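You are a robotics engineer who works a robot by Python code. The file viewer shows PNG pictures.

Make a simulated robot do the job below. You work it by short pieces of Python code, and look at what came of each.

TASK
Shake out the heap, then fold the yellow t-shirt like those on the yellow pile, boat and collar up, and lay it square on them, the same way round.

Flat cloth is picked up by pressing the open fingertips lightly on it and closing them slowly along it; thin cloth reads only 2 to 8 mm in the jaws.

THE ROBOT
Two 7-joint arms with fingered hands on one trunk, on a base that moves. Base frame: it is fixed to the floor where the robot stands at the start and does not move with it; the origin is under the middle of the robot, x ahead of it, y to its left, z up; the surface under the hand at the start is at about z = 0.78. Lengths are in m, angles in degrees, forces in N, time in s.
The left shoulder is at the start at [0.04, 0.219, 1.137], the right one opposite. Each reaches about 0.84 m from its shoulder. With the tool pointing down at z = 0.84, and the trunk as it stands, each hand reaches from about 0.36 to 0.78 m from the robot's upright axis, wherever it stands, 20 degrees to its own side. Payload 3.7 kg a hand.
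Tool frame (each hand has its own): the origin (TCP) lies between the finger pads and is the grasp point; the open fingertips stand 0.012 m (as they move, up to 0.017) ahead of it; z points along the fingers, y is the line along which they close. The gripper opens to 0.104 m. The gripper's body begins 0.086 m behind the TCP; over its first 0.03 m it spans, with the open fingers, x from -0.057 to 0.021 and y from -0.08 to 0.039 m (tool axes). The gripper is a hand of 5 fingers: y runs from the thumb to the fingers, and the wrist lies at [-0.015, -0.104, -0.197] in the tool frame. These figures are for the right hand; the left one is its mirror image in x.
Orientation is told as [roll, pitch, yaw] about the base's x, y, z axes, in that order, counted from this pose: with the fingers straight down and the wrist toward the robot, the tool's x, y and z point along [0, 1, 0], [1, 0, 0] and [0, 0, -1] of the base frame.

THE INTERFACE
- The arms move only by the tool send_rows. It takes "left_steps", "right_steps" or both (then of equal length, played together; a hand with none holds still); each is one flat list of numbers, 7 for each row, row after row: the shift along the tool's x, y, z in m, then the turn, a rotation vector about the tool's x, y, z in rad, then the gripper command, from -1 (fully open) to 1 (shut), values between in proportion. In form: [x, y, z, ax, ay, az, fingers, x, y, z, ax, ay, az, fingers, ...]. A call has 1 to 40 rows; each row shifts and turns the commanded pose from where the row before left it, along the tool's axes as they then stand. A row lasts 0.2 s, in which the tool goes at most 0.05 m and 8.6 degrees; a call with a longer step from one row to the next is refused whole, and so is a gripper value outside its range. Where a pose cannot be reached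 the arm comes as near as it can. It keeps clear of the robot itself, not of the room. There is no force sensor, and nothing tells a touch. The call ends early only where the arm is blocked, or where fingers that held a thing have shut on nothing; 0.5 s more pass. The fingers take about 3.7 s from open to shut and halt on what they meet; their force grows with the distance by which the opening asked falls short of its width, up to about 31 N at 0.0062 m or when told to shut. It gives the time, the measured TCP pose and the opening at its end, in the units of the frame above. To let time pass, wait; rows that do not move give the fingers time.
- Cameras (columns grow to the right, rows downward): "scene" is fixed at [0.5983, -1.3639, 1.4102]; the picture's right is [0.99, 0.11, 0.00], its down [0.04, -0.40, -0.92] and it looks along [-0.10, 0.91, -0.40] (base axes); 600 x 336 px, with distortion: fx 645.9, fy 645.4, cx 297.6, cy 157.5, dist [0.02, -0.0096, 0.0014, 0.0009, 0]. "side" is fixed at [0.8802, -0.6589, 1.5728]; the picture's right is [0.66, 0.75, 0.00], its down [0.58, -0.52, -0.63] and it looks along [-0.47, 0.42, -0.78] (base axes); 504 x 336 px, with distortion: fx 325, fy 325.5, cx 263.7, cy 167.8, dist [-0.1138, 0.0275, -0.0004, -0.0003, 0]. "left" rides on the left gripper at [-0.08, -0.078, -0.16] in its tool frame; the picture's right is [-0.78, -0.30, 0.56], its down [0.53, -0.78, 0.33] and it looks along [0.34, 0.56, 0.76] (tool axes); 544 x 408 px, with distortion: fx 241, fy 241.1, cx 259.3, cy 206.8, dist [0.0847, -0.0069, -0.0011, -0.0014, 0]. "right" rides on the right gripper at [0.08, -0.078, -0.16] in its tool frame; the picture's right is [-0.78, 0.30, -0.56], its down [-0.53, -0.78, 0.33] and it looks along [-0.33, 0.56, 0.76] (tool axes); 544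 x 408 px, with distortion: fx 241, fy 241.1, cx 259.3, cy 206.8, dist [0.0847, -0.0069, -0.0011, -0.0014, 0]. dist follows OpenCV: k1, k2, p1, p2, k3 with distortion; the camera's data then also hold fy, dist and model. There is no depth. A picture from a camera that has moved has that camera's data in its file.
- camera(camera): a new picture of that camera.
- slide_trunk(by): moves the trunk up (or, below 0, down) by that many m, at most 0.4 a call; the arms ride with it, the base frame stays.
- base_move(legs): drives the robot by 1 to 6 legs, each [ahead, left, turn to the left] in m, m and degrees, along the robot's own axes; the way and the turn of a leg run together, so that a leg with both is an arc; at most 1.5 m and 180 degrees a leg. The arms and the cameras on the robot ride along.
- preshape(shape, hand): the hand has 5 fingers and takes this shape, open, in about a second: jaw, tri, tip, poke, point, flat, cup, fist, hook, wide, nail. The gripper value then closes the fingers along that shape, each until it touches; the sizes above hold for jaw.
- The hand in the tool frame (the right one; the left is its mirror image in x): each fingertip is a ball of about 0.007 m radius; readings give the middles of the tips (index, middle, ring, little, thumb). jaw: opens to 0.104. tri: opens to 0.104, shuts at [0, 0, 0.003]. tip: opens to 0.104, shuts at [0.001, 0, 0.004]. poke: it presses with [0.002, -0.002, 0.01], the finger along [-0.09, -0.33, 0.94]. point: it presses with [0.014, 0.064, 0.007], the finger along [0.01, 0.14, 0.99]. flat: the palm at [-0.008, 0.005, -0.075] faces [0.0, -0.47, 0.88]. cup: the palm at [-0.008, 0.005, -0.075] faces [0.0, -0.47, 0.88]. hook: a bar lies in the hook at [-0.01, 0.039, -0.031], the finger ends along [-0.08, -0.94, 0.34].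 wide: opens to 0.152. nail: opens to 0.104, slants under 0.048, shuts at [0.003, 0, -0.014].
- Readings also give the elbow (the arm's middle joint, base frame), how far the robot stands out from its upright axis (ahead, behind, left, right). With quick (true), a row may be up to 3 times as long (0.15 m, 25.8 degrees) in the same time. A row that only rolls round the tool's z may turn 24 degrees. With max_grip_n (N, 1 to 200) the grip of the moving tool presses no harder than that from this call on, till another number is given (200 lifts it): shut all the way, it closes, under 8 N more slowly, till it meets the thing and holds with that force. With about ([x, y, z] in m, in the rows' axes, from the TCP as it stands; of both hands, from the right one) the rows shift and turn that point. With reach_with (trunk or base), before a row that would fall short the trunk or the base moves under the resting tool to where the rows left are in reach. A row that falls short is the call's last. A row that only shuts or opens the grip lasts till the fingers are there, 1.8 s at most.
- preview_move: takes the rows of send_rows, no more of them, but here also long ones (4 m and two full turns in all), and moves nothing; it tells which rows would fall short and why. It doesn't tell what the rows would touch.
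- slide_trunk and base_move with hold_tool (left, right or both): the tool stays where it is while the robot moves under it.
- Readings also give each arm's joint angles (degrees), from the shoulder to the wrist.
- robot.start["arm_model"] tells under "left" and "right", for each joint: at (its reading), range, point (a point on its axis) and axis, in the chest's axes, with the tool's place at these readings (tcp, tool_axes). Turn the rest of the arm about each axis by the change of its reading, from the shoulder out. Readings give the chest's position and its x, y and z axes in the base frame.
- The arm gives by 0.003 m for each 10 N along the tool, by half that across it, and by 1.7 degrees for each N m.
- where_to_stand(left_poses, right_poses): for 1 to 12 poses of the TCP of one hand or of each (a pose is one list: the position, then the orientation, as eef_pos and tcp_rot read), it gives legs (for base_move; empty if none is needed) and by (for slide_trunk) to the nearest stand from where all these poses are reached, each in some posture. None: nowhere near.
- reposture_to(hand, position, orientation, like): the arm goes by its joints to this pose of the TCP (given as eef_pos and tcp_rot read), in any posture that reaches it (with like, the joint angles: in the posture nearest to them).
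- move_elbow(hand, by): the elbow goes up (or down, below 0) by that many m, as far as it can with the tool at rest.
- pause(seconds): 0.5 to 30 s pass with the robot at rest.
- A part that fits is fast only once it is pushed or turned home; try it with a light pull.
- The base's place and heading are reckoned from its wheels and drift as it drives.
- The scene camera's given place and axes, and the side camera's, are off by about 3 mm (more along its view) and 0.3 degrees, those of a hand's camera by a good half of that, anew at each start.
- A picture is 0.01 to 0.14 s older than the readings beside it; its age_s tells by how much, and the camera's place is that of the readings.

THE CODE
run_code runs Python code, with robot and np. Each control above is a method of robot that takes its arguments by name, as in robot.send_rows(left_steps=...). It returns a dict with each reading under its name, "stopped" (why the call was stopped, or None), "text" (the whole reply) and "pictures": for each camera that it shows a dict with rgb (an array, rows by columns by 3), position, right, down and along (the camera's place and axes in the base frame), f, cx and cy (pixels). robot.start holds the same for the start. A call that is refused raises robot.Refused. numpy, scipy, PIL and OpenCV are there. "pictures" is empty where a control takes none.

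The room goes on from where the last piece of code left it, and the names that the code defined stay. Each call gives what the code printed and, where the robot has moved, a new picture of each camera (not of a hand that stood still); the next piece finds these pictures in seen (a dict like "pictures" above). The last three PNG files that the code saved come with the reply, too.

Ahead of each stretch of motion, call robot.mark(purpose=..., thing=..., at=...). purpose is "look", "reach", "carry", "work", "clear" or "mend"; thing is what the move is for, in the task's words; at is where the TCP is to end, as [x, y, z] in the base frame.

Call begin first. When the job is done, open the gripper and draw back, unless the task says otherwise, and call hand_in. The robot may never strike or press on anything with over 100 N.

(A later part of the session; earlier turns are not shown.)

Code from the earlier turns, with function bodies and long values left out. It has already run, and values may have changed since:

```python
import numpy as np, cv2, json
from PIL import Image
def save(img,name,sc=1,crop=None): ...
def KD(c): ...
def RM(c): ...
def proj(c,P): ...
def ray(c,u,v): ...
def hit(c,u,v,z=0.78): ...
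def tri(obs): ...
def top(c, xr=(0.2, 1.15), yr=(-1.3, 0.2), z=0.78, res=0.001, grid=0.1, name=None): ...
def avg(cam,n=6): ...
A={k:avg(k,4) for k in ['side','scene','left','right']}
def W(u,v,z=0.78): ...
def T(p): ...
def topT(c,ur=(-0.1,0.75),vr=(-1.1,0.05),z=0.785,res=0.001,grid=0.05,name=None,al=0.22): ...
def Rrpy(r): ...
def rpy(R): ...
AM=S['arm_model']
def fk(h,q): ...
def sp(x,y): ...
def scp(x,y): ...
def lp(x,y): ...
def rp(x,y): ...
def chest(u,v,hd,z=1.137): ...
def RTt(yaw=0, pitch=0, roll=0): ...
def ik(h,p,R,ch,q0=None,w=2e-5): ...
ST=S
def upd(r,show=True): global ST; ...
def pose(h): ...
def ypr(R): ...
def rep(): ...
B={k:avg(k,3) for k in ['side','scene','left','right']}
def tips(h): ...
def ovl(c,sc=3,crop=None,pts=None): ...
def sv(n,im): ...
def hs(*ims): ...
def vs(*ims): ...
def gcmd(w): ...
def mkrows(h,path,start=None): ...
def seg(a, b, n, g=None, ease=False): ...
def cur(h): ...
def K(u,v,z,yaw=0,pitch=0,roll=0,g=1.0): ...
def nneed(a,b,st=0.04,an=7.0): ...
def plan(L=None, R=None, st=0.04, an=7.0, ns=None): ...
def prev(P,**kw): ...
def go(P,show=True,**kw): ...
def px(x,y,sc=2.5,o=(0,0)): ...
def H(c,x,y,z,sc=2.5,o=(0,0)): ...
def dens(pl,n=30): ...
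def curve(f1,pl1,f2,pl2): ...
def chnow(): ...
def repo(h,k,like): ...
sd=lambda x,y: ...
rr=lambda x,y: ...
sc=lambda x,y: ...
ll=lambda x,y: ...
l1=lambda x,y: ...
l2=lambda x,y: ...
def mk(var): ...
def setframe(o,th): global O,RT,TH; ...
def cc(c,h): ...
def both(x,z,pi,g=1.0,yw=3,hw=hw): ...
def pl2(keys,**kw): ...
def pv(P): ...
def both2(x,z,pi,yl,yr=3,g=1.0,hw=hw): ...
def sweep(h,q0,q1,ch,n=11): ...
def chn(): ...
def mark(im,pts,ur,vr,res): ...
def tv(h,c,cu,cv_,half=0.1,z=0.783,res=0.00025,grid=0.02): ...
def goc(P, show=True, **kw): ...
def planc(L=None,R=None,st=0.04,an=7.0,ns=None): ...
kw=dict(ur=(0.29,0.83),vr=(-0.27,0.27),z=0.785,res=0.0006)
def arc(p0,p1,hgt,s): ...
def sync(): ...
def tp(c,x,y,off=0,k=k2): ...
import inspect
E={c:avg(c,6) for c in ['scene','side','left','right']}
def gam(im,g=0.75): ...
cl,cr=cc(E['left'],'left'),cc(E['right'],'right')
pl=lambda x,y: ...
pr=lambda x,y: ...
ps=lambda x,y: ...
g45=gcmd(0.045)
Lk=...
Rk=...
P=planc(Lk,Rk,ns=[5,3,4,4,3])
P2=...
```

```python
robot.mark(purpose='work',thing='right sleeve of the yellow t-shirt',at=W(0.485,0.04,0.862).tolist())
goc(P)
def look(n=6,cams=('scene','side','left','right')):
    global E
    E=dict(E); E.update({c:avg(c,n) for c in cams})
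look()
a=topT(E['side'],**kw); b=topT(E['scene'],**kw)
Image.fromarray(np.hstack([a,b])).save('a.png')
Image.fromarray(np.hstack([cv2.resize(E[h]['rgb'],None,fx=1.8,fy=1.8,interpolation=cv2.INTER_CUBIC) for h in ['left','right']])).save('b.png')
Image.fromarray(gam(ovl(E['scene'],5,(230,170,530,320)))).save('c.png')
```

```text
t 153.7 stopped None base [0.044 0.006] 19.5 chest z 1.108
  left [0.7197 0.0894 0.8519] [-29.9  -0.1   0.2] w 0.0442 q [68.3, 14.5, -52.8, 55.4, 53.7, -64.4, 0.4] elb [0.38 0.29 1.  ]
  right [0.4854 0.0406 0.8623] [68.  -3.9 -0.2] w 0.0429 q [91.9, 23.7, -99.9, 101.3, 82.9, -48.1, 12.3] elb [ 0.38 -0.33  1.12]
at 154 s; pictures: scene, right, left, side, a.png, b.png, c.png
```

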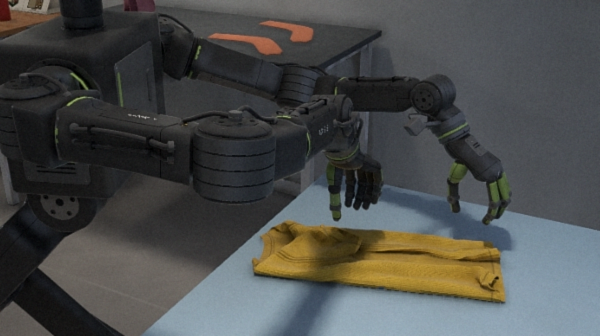

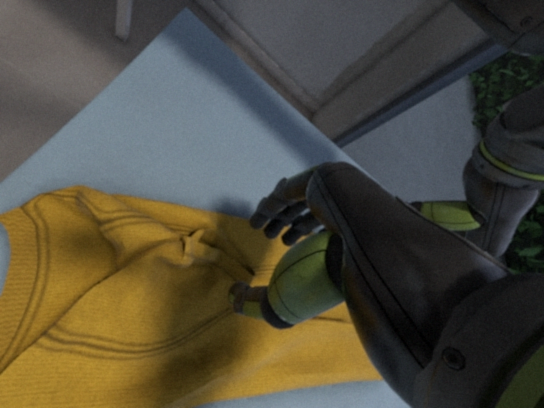

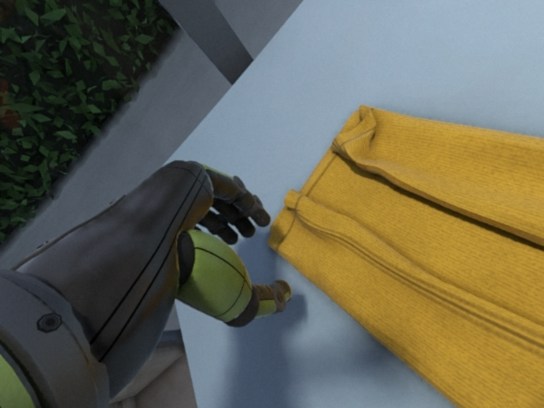

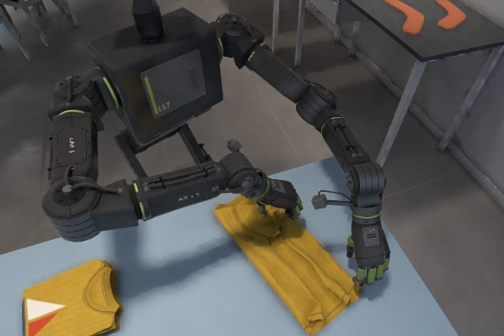

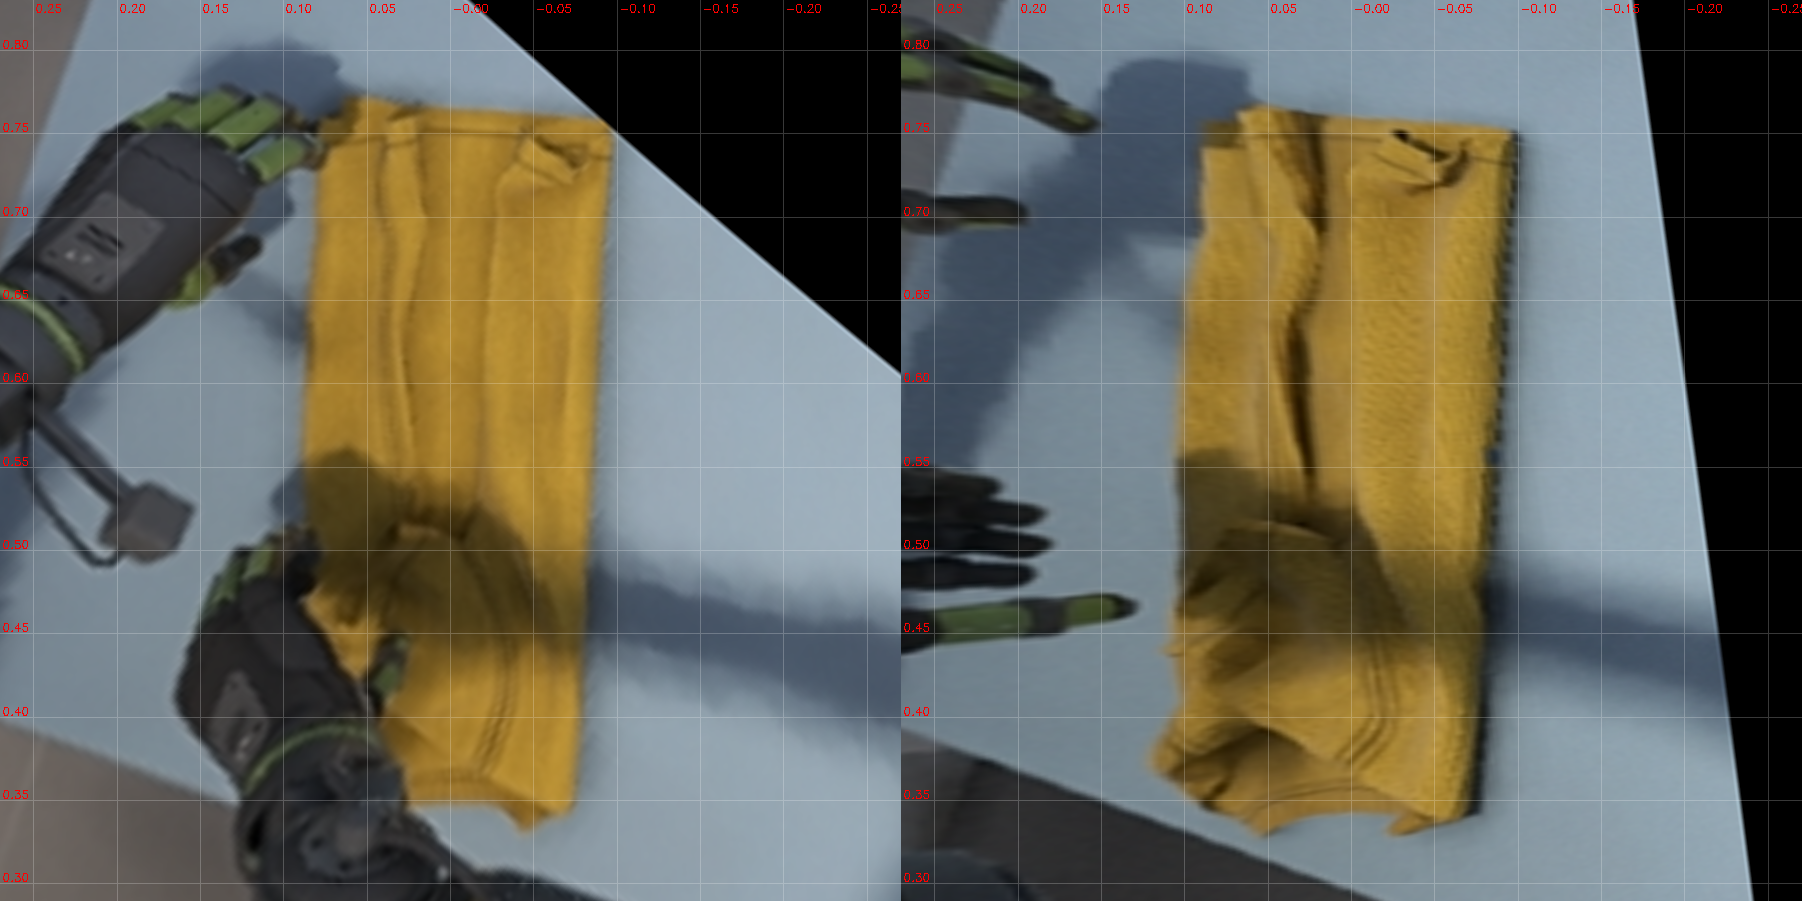

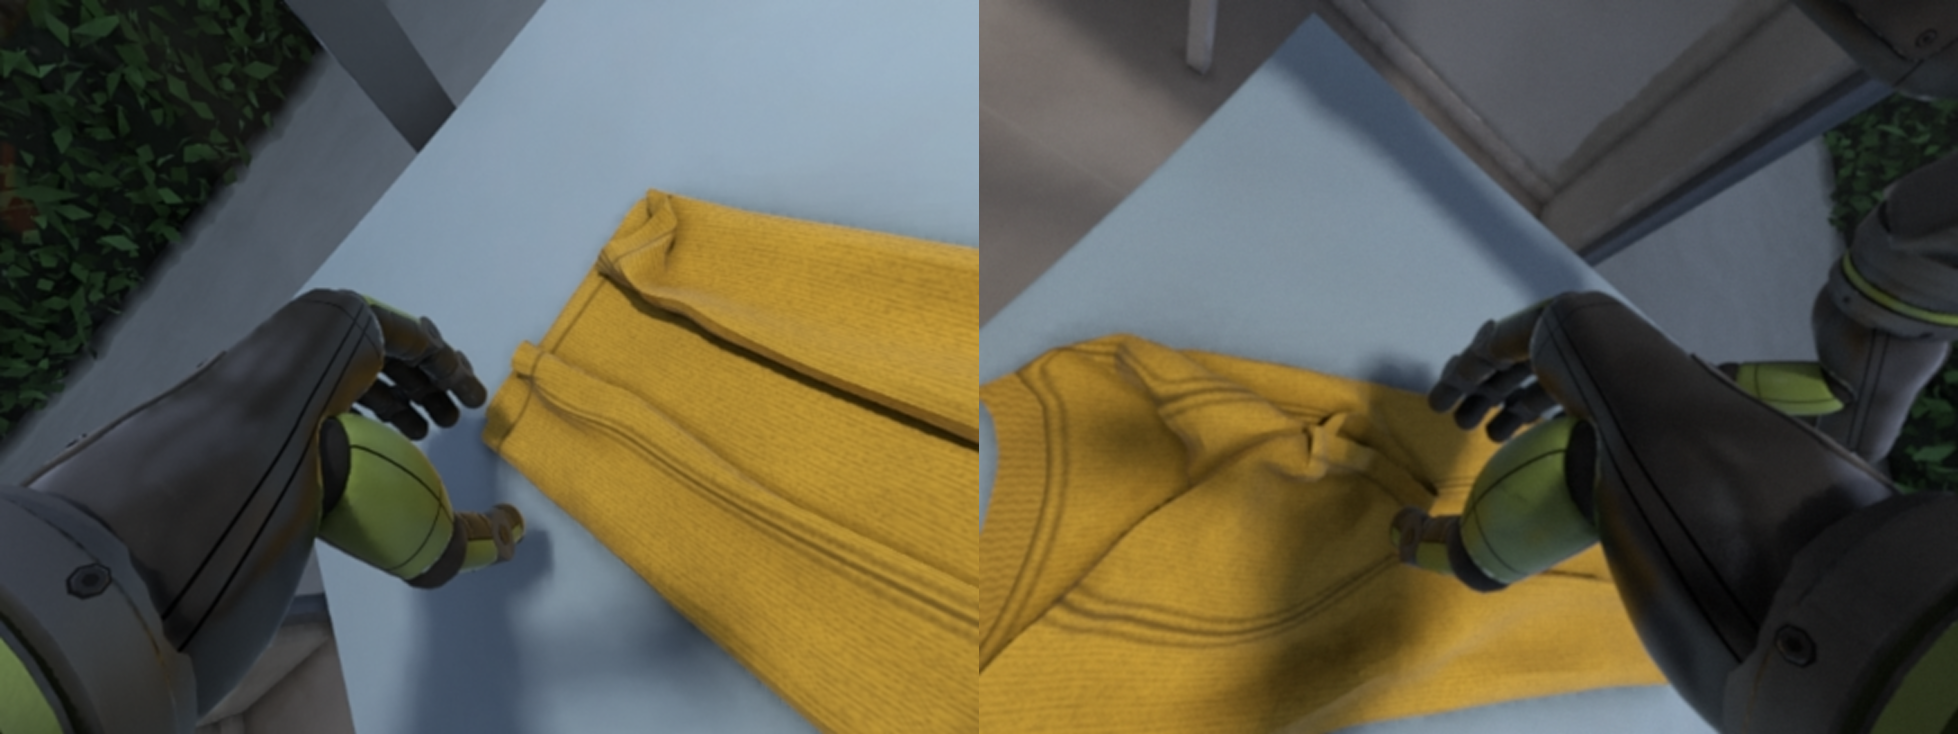

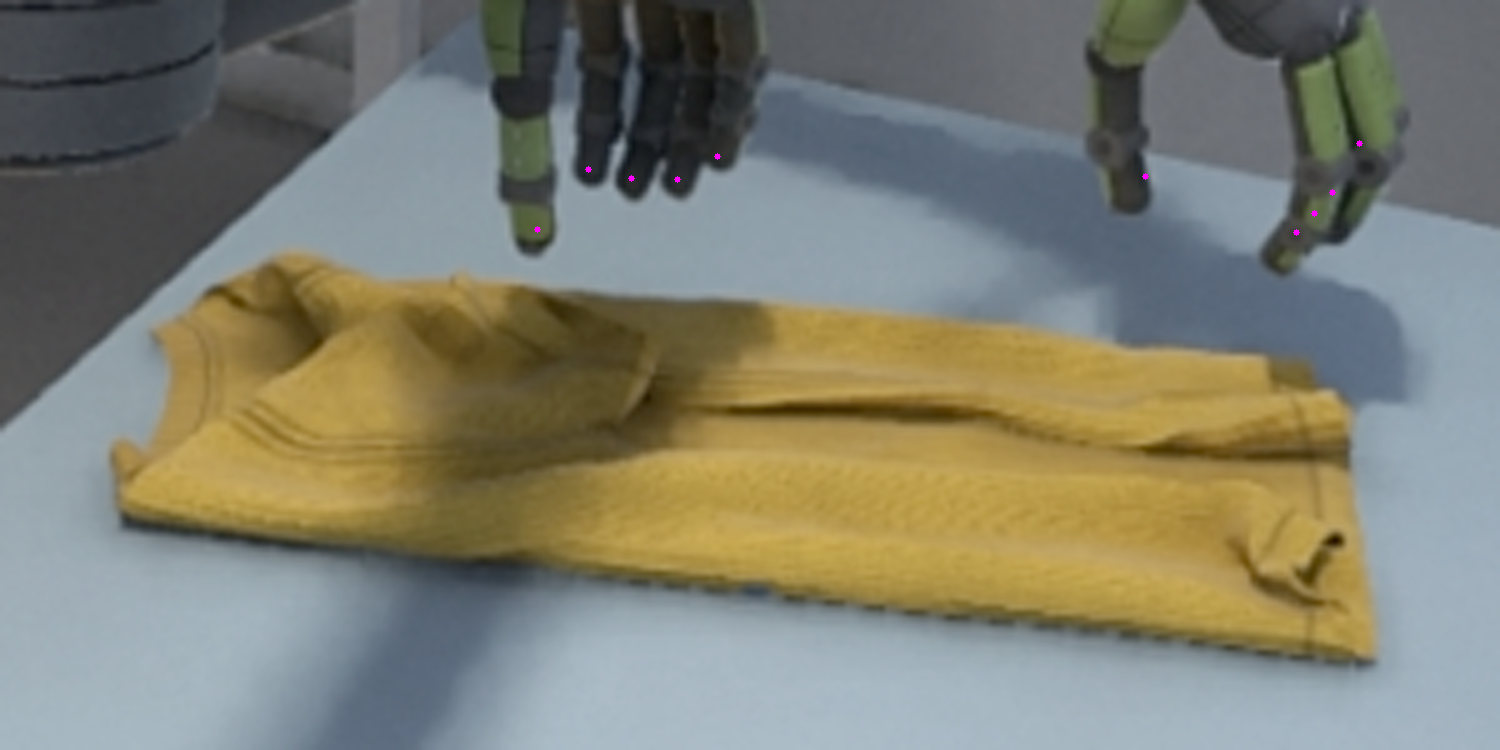

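```python
robot.mark(purpose='reach',thing='hem of the yellow t-shirt',at=W(0.70,-0.078,0.85).tolist())
P=planc(None,[K(0.60,-0.03,0.868,45,-2,0,g45),K(0.70,-0.078,0.85,32,-2,0,g45)],st=0.03); print(pv(P)); goc(P)
look(8)
k3=dict(ur=(0.62,0.82),vr=(-0.14,0.14),z=0.788,res=0.0003,grid=0.02)
ims=[topT(E['side'],**k3),topT(E['scene'],**k3),topT(cc(E['left'],'left'),**k3),topT(cc(E['right'],'right'),**k3)]
Image.fromarray(np.vstack([np.hstack(ims[:2]),np.hstack(ims[2:])])).save('a.png')
Image.fromarray(np.hstack([cv2.resize(E[h]['rgb'],None,fx=1.8,fy=1.8,interpolation=cv2.INTER_CUBIC) for h in ['left','right']])).save('b.png')
Image.fromarray(gam(ovl(E['scene'],8,(400,170,560,320)))).save('c.png')
```

```text
every row is in reach
t 156.1 stopped None base [0.044 0.006] 19.5 chest z 1.1067
  left [0.7196 0.0893 0.8522] [-29.9  -0.    0.3] w 0.0442 q [68.4, 14.7, -52.8, 55.8, 53.7, -64.6, 0.6] elb [0.38 0.29 1.  ]
  right [ 0.7    -0.0781  0.8505] [32.2 -1.8  0. ] w 0.0429 q [87.9, 20.6, -97.5, 59.8, 87.0, -46.9, 9.3] elb [ 0.38 -0.31  1.09]
at 156 s; pictures: scene, right, side, a.png, b.png, c.png
```

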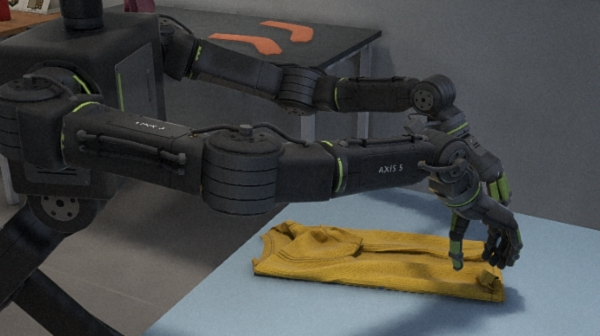

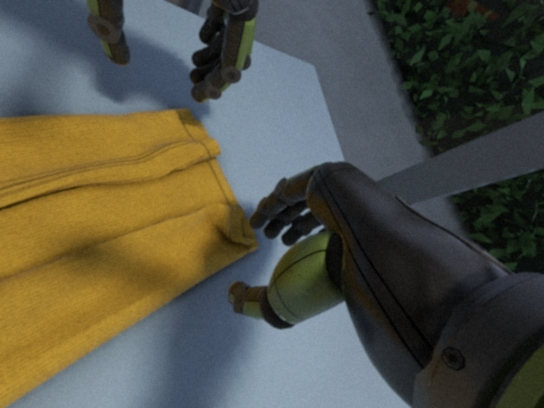

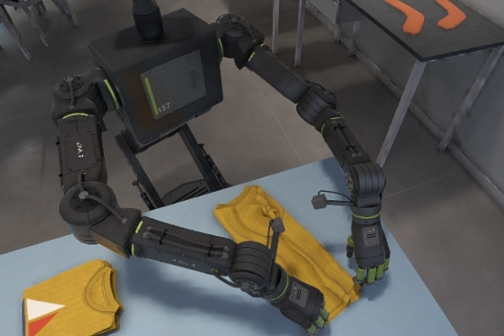

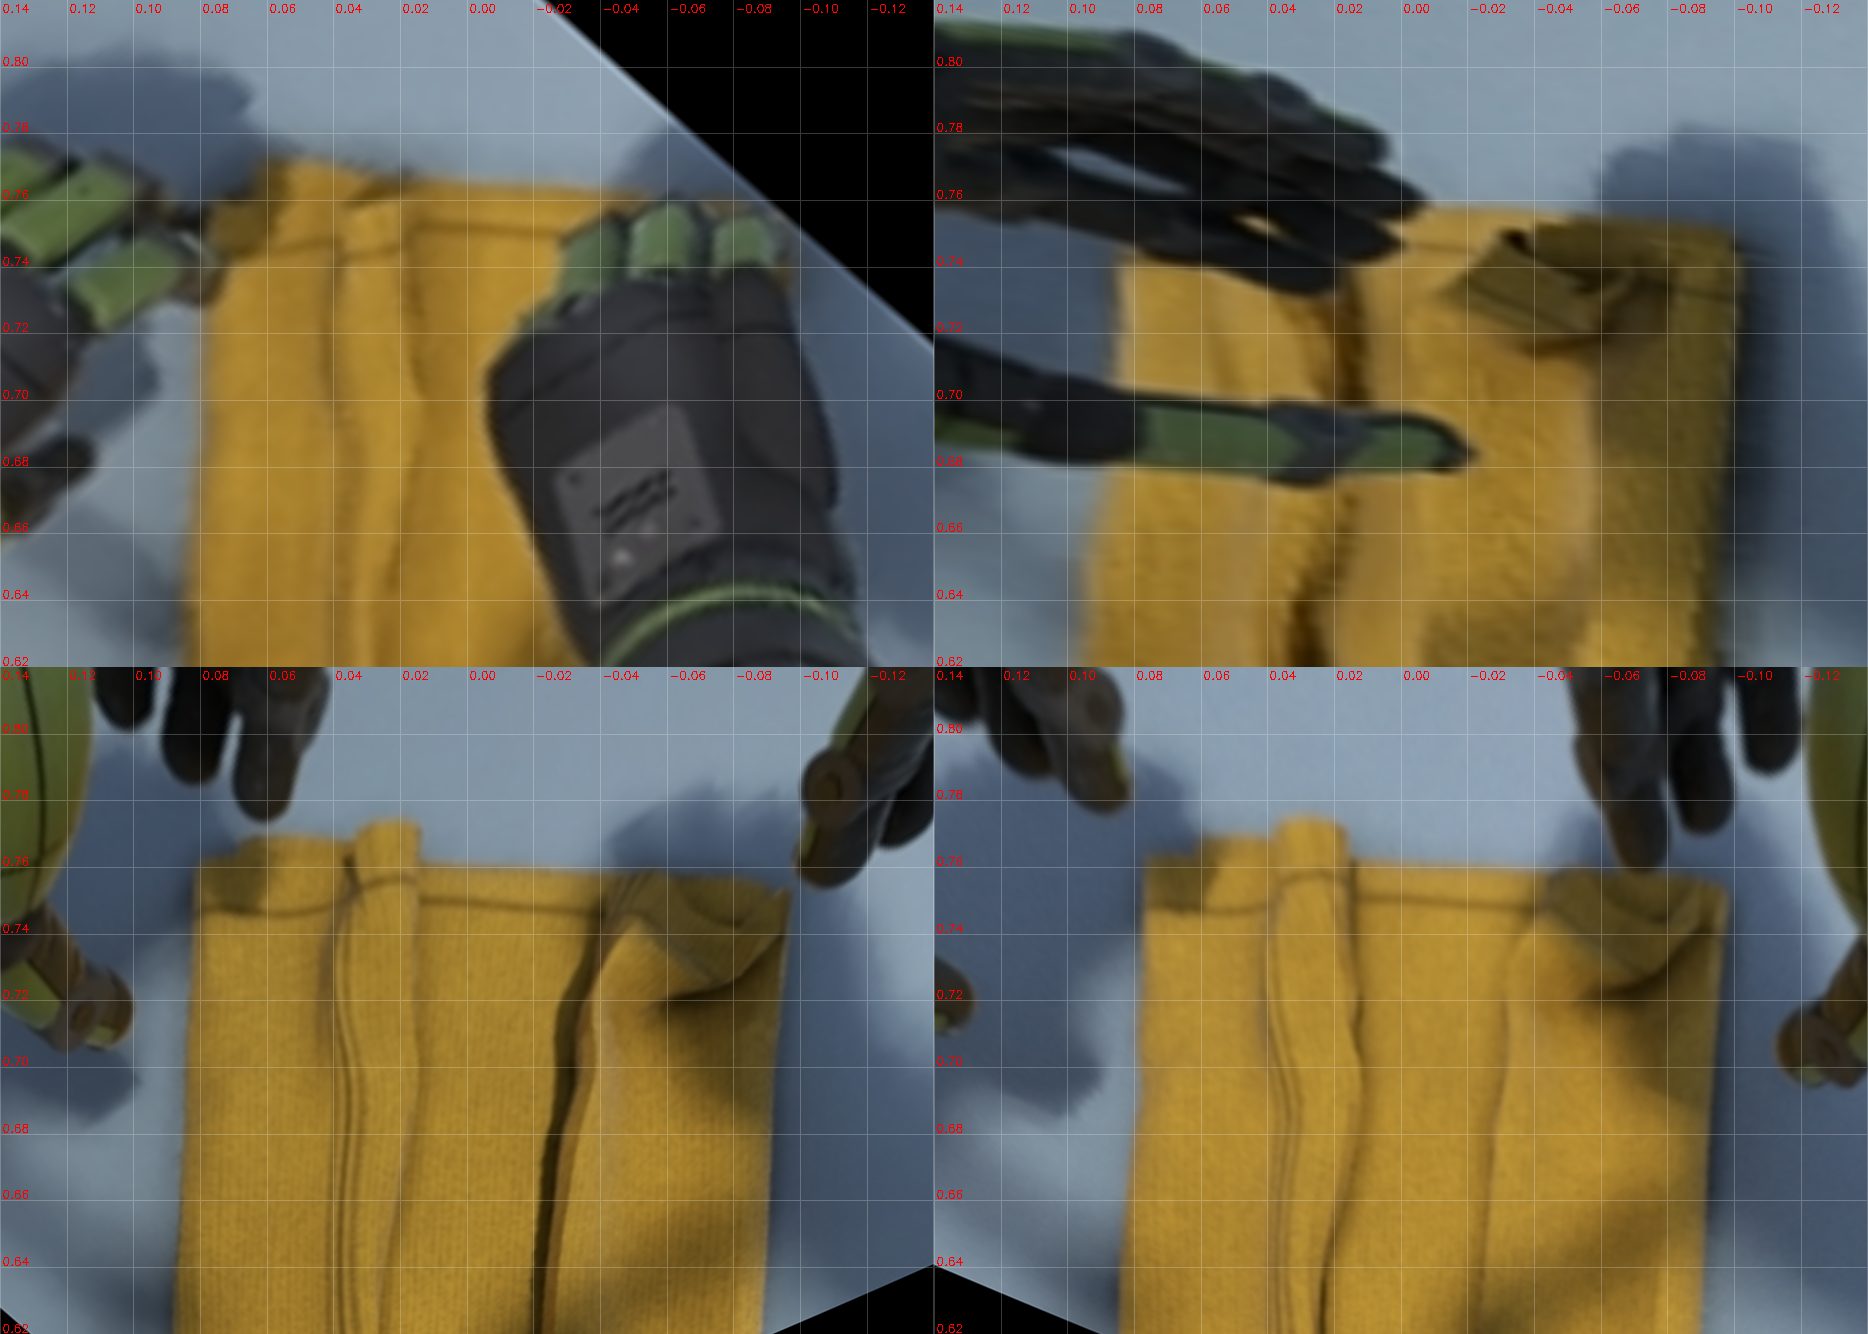

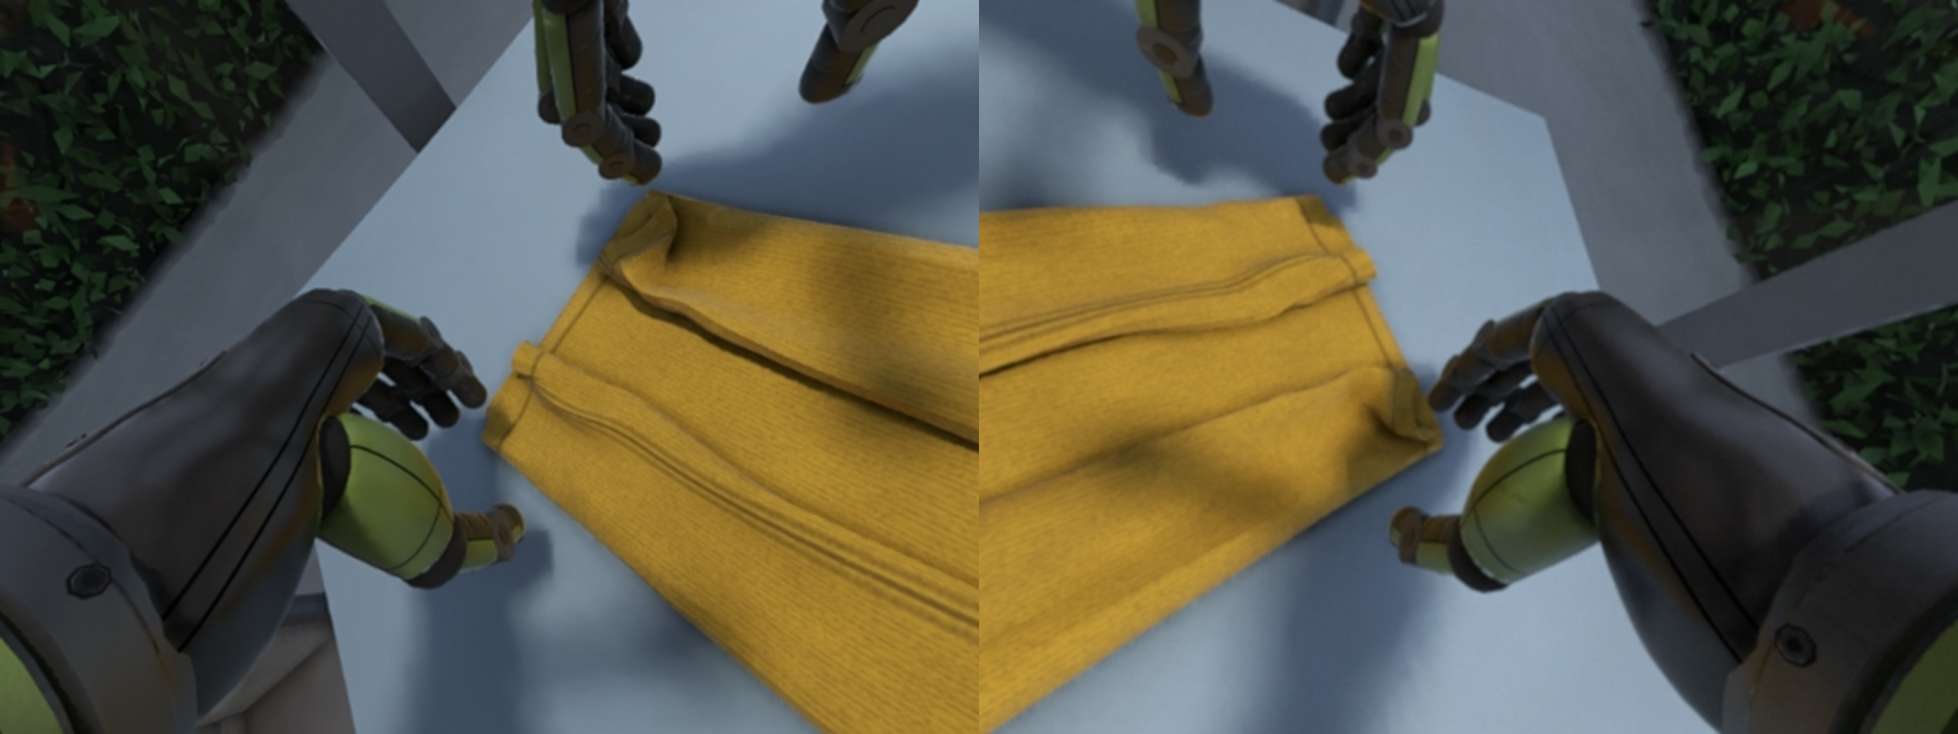

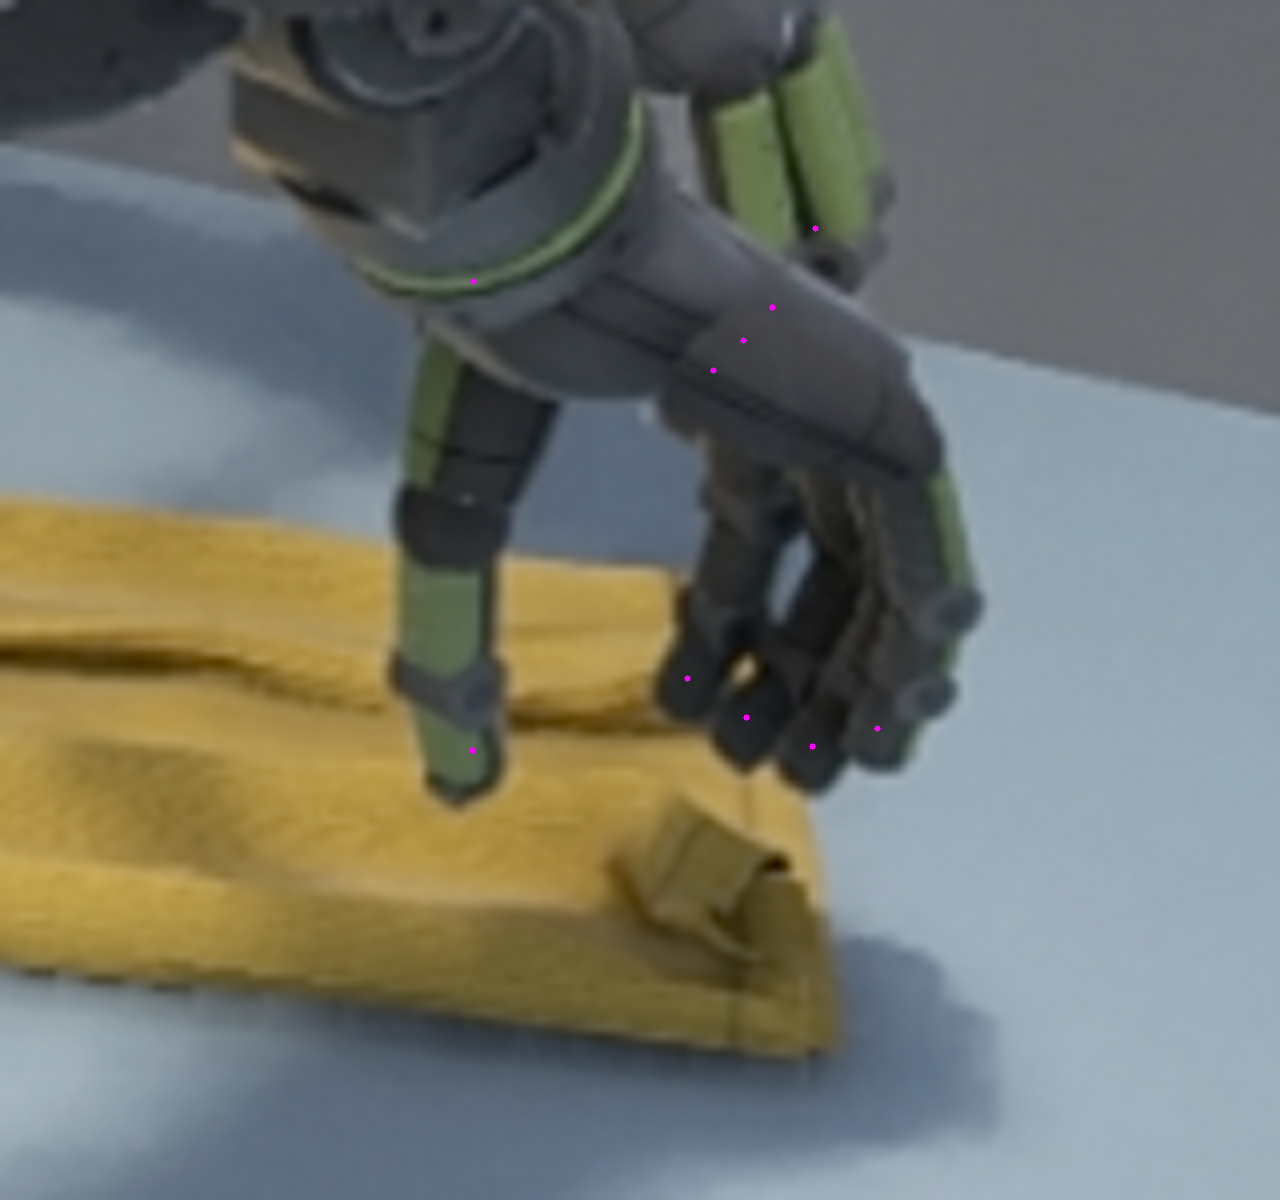

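```python
robot.mark(purpose='reach',thing='hem of the yellow t-shirt',at=W(0.76,0.089,0.852).tolist())
upd(robot.base_move(legs=[[0.04,0,0]],hold_tool='right')); sync()
look(8)
ims=[topT(E['side'],**k3),topT(E['scene'],**k3),topT(cc(E['left'],'left'),**k3),topT(cc(E['right'],'right'),**k3)]
Image.fromarray(np.vstack([np.hstack(ims[:2]),np.hstack(ims[2:])])).save('a.png')
```

```text
t 158.0 stopped None base [0.083 0.004] 19.9 chest z 1.1066
  left [0.7604 0.0892 0.8519] [-29.9  -0.1   0.2] w 0.0442 q [68.4, 14.7, -52.7, 55.7, 53.8, -64.6, 0.6] elb [0.42 0.29 1.  ]
  right [ 0.701  -0.0782  0.8505] [32.2 -2.  -0.3] w 0.0429 q [90.8, 26.4, -101.6, 74.5, 81.1, -45.9, 21.2] elb [ 0.41 -0.34  1.11]
at 158 s; pictures: scene, left, side, a.png
```

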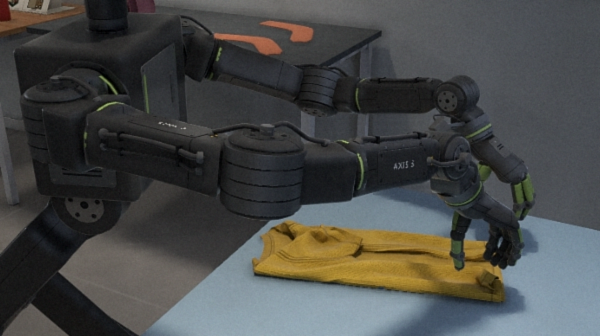

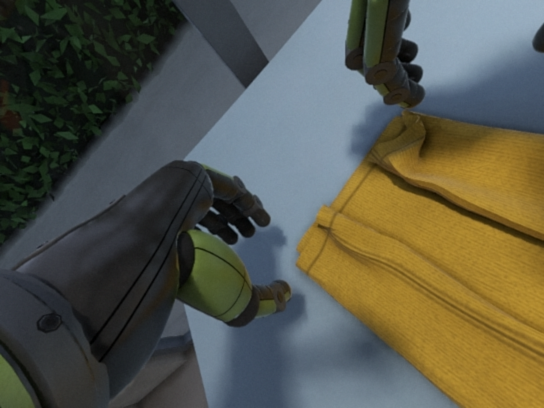

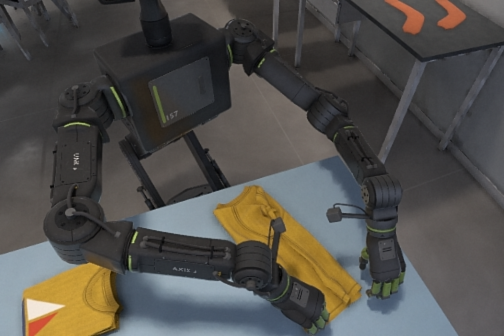

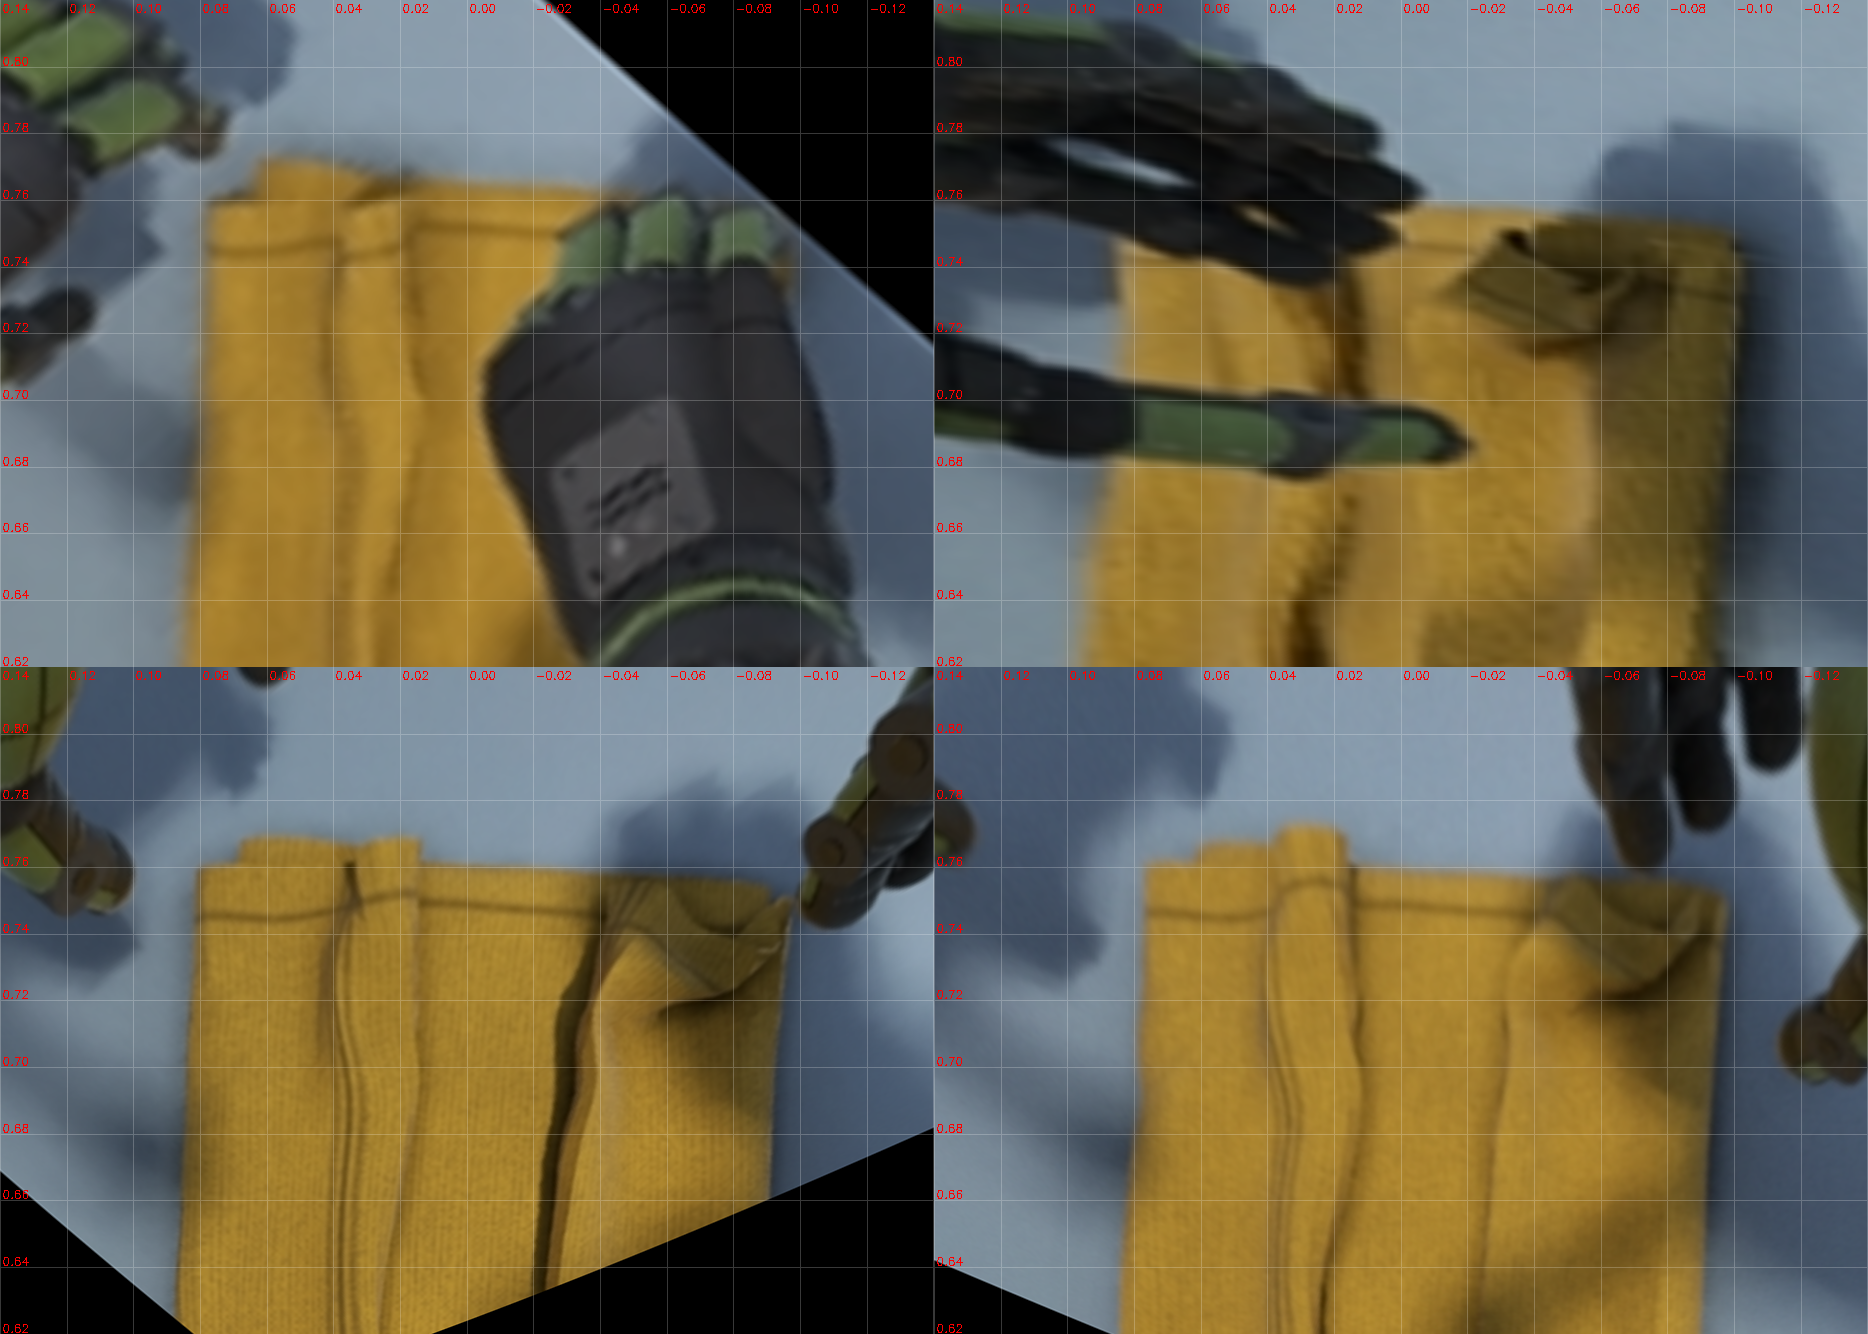

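```python
Lk=[K(0.764,0.078,0.832,-30,-4,0,g45),K(0.765,0.074,0.822,-30,-5,0,g45),K(0.765,0.0705,0.812,-30,-5,0,g45),K(0.765,0.0705,0.793,-30,-5,0,g45)]
Rk=[K(0.680,-0.074,0.822,31,-4,0,g45),K(0.688,-0.072,0.809,30,-5,0,g45),K(0.747,-0.0625,0.806,30,-5,0,g45),K(0.747,-0.0625,0.790,30,-5,0,g45)]
P=planc(Lk,Rk,ns=[2,2,5,3]); t=pv(P); print(t)
if 'every row' in t:
    robot.mark(purpose='reach',thing='hem of the yellow t-shirt',at=W(0.747,-0.0625,0.79).tolist())
    goc(P)
    for h in ('left','right'): print(h,[T(p).round(4).tolist() for p in tips(h)])
    look(8)
    Image.fromarray(np.hstack([gam(ovl(E['left'],4,(160,80,400,340))),gam(ovl(E['right'],4,(140,80,380,340)))])).save('b.png')
    Image.fromarray(gam(ovl(E['scene'],8,(400,190,560,320)))).save('c.png')
```

```text
every row is in reach
t 160.9 stopped None base [0.083 0.004] 19.9 chest z 1.1067
  left [0.7662 0.0698 0.7964] [-29.9  -4.5   0.1] w 0.0442 q [68.8, 5.8, -53.8, 38.6, 53.6, -60.0, -5.5] elb [0.42 0.24 1.  ]
  right [ 0.7473 -0.0624  0.7919] [29.9 -5.  -0.1] w 0.0435 q [81.9, 12.6, -97.2, 47.4, 86.2, -46.0, 7.0] elb [ 0.43 -0.27  1.06]
left [[0.7885, 0.051, 0.7902], [0.7976, 0.0649, 0.7908], [0.8059, 0.0792, 0.7921], [0.8164, 0.0908, 0.8065], [0.7399, 0.0841, 0.7963]]
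right [[0.7687, -0.0421, 0.7851], [0.7776, -0.0569, 0.7857], [0.7872, -0.0715, 0.789], [0.7964, -0.0827, 0.801], [0.7212, -0.0776, 0.7914]]
at 161 s; pictures: scene, right, left, side, b.png, c.png
```

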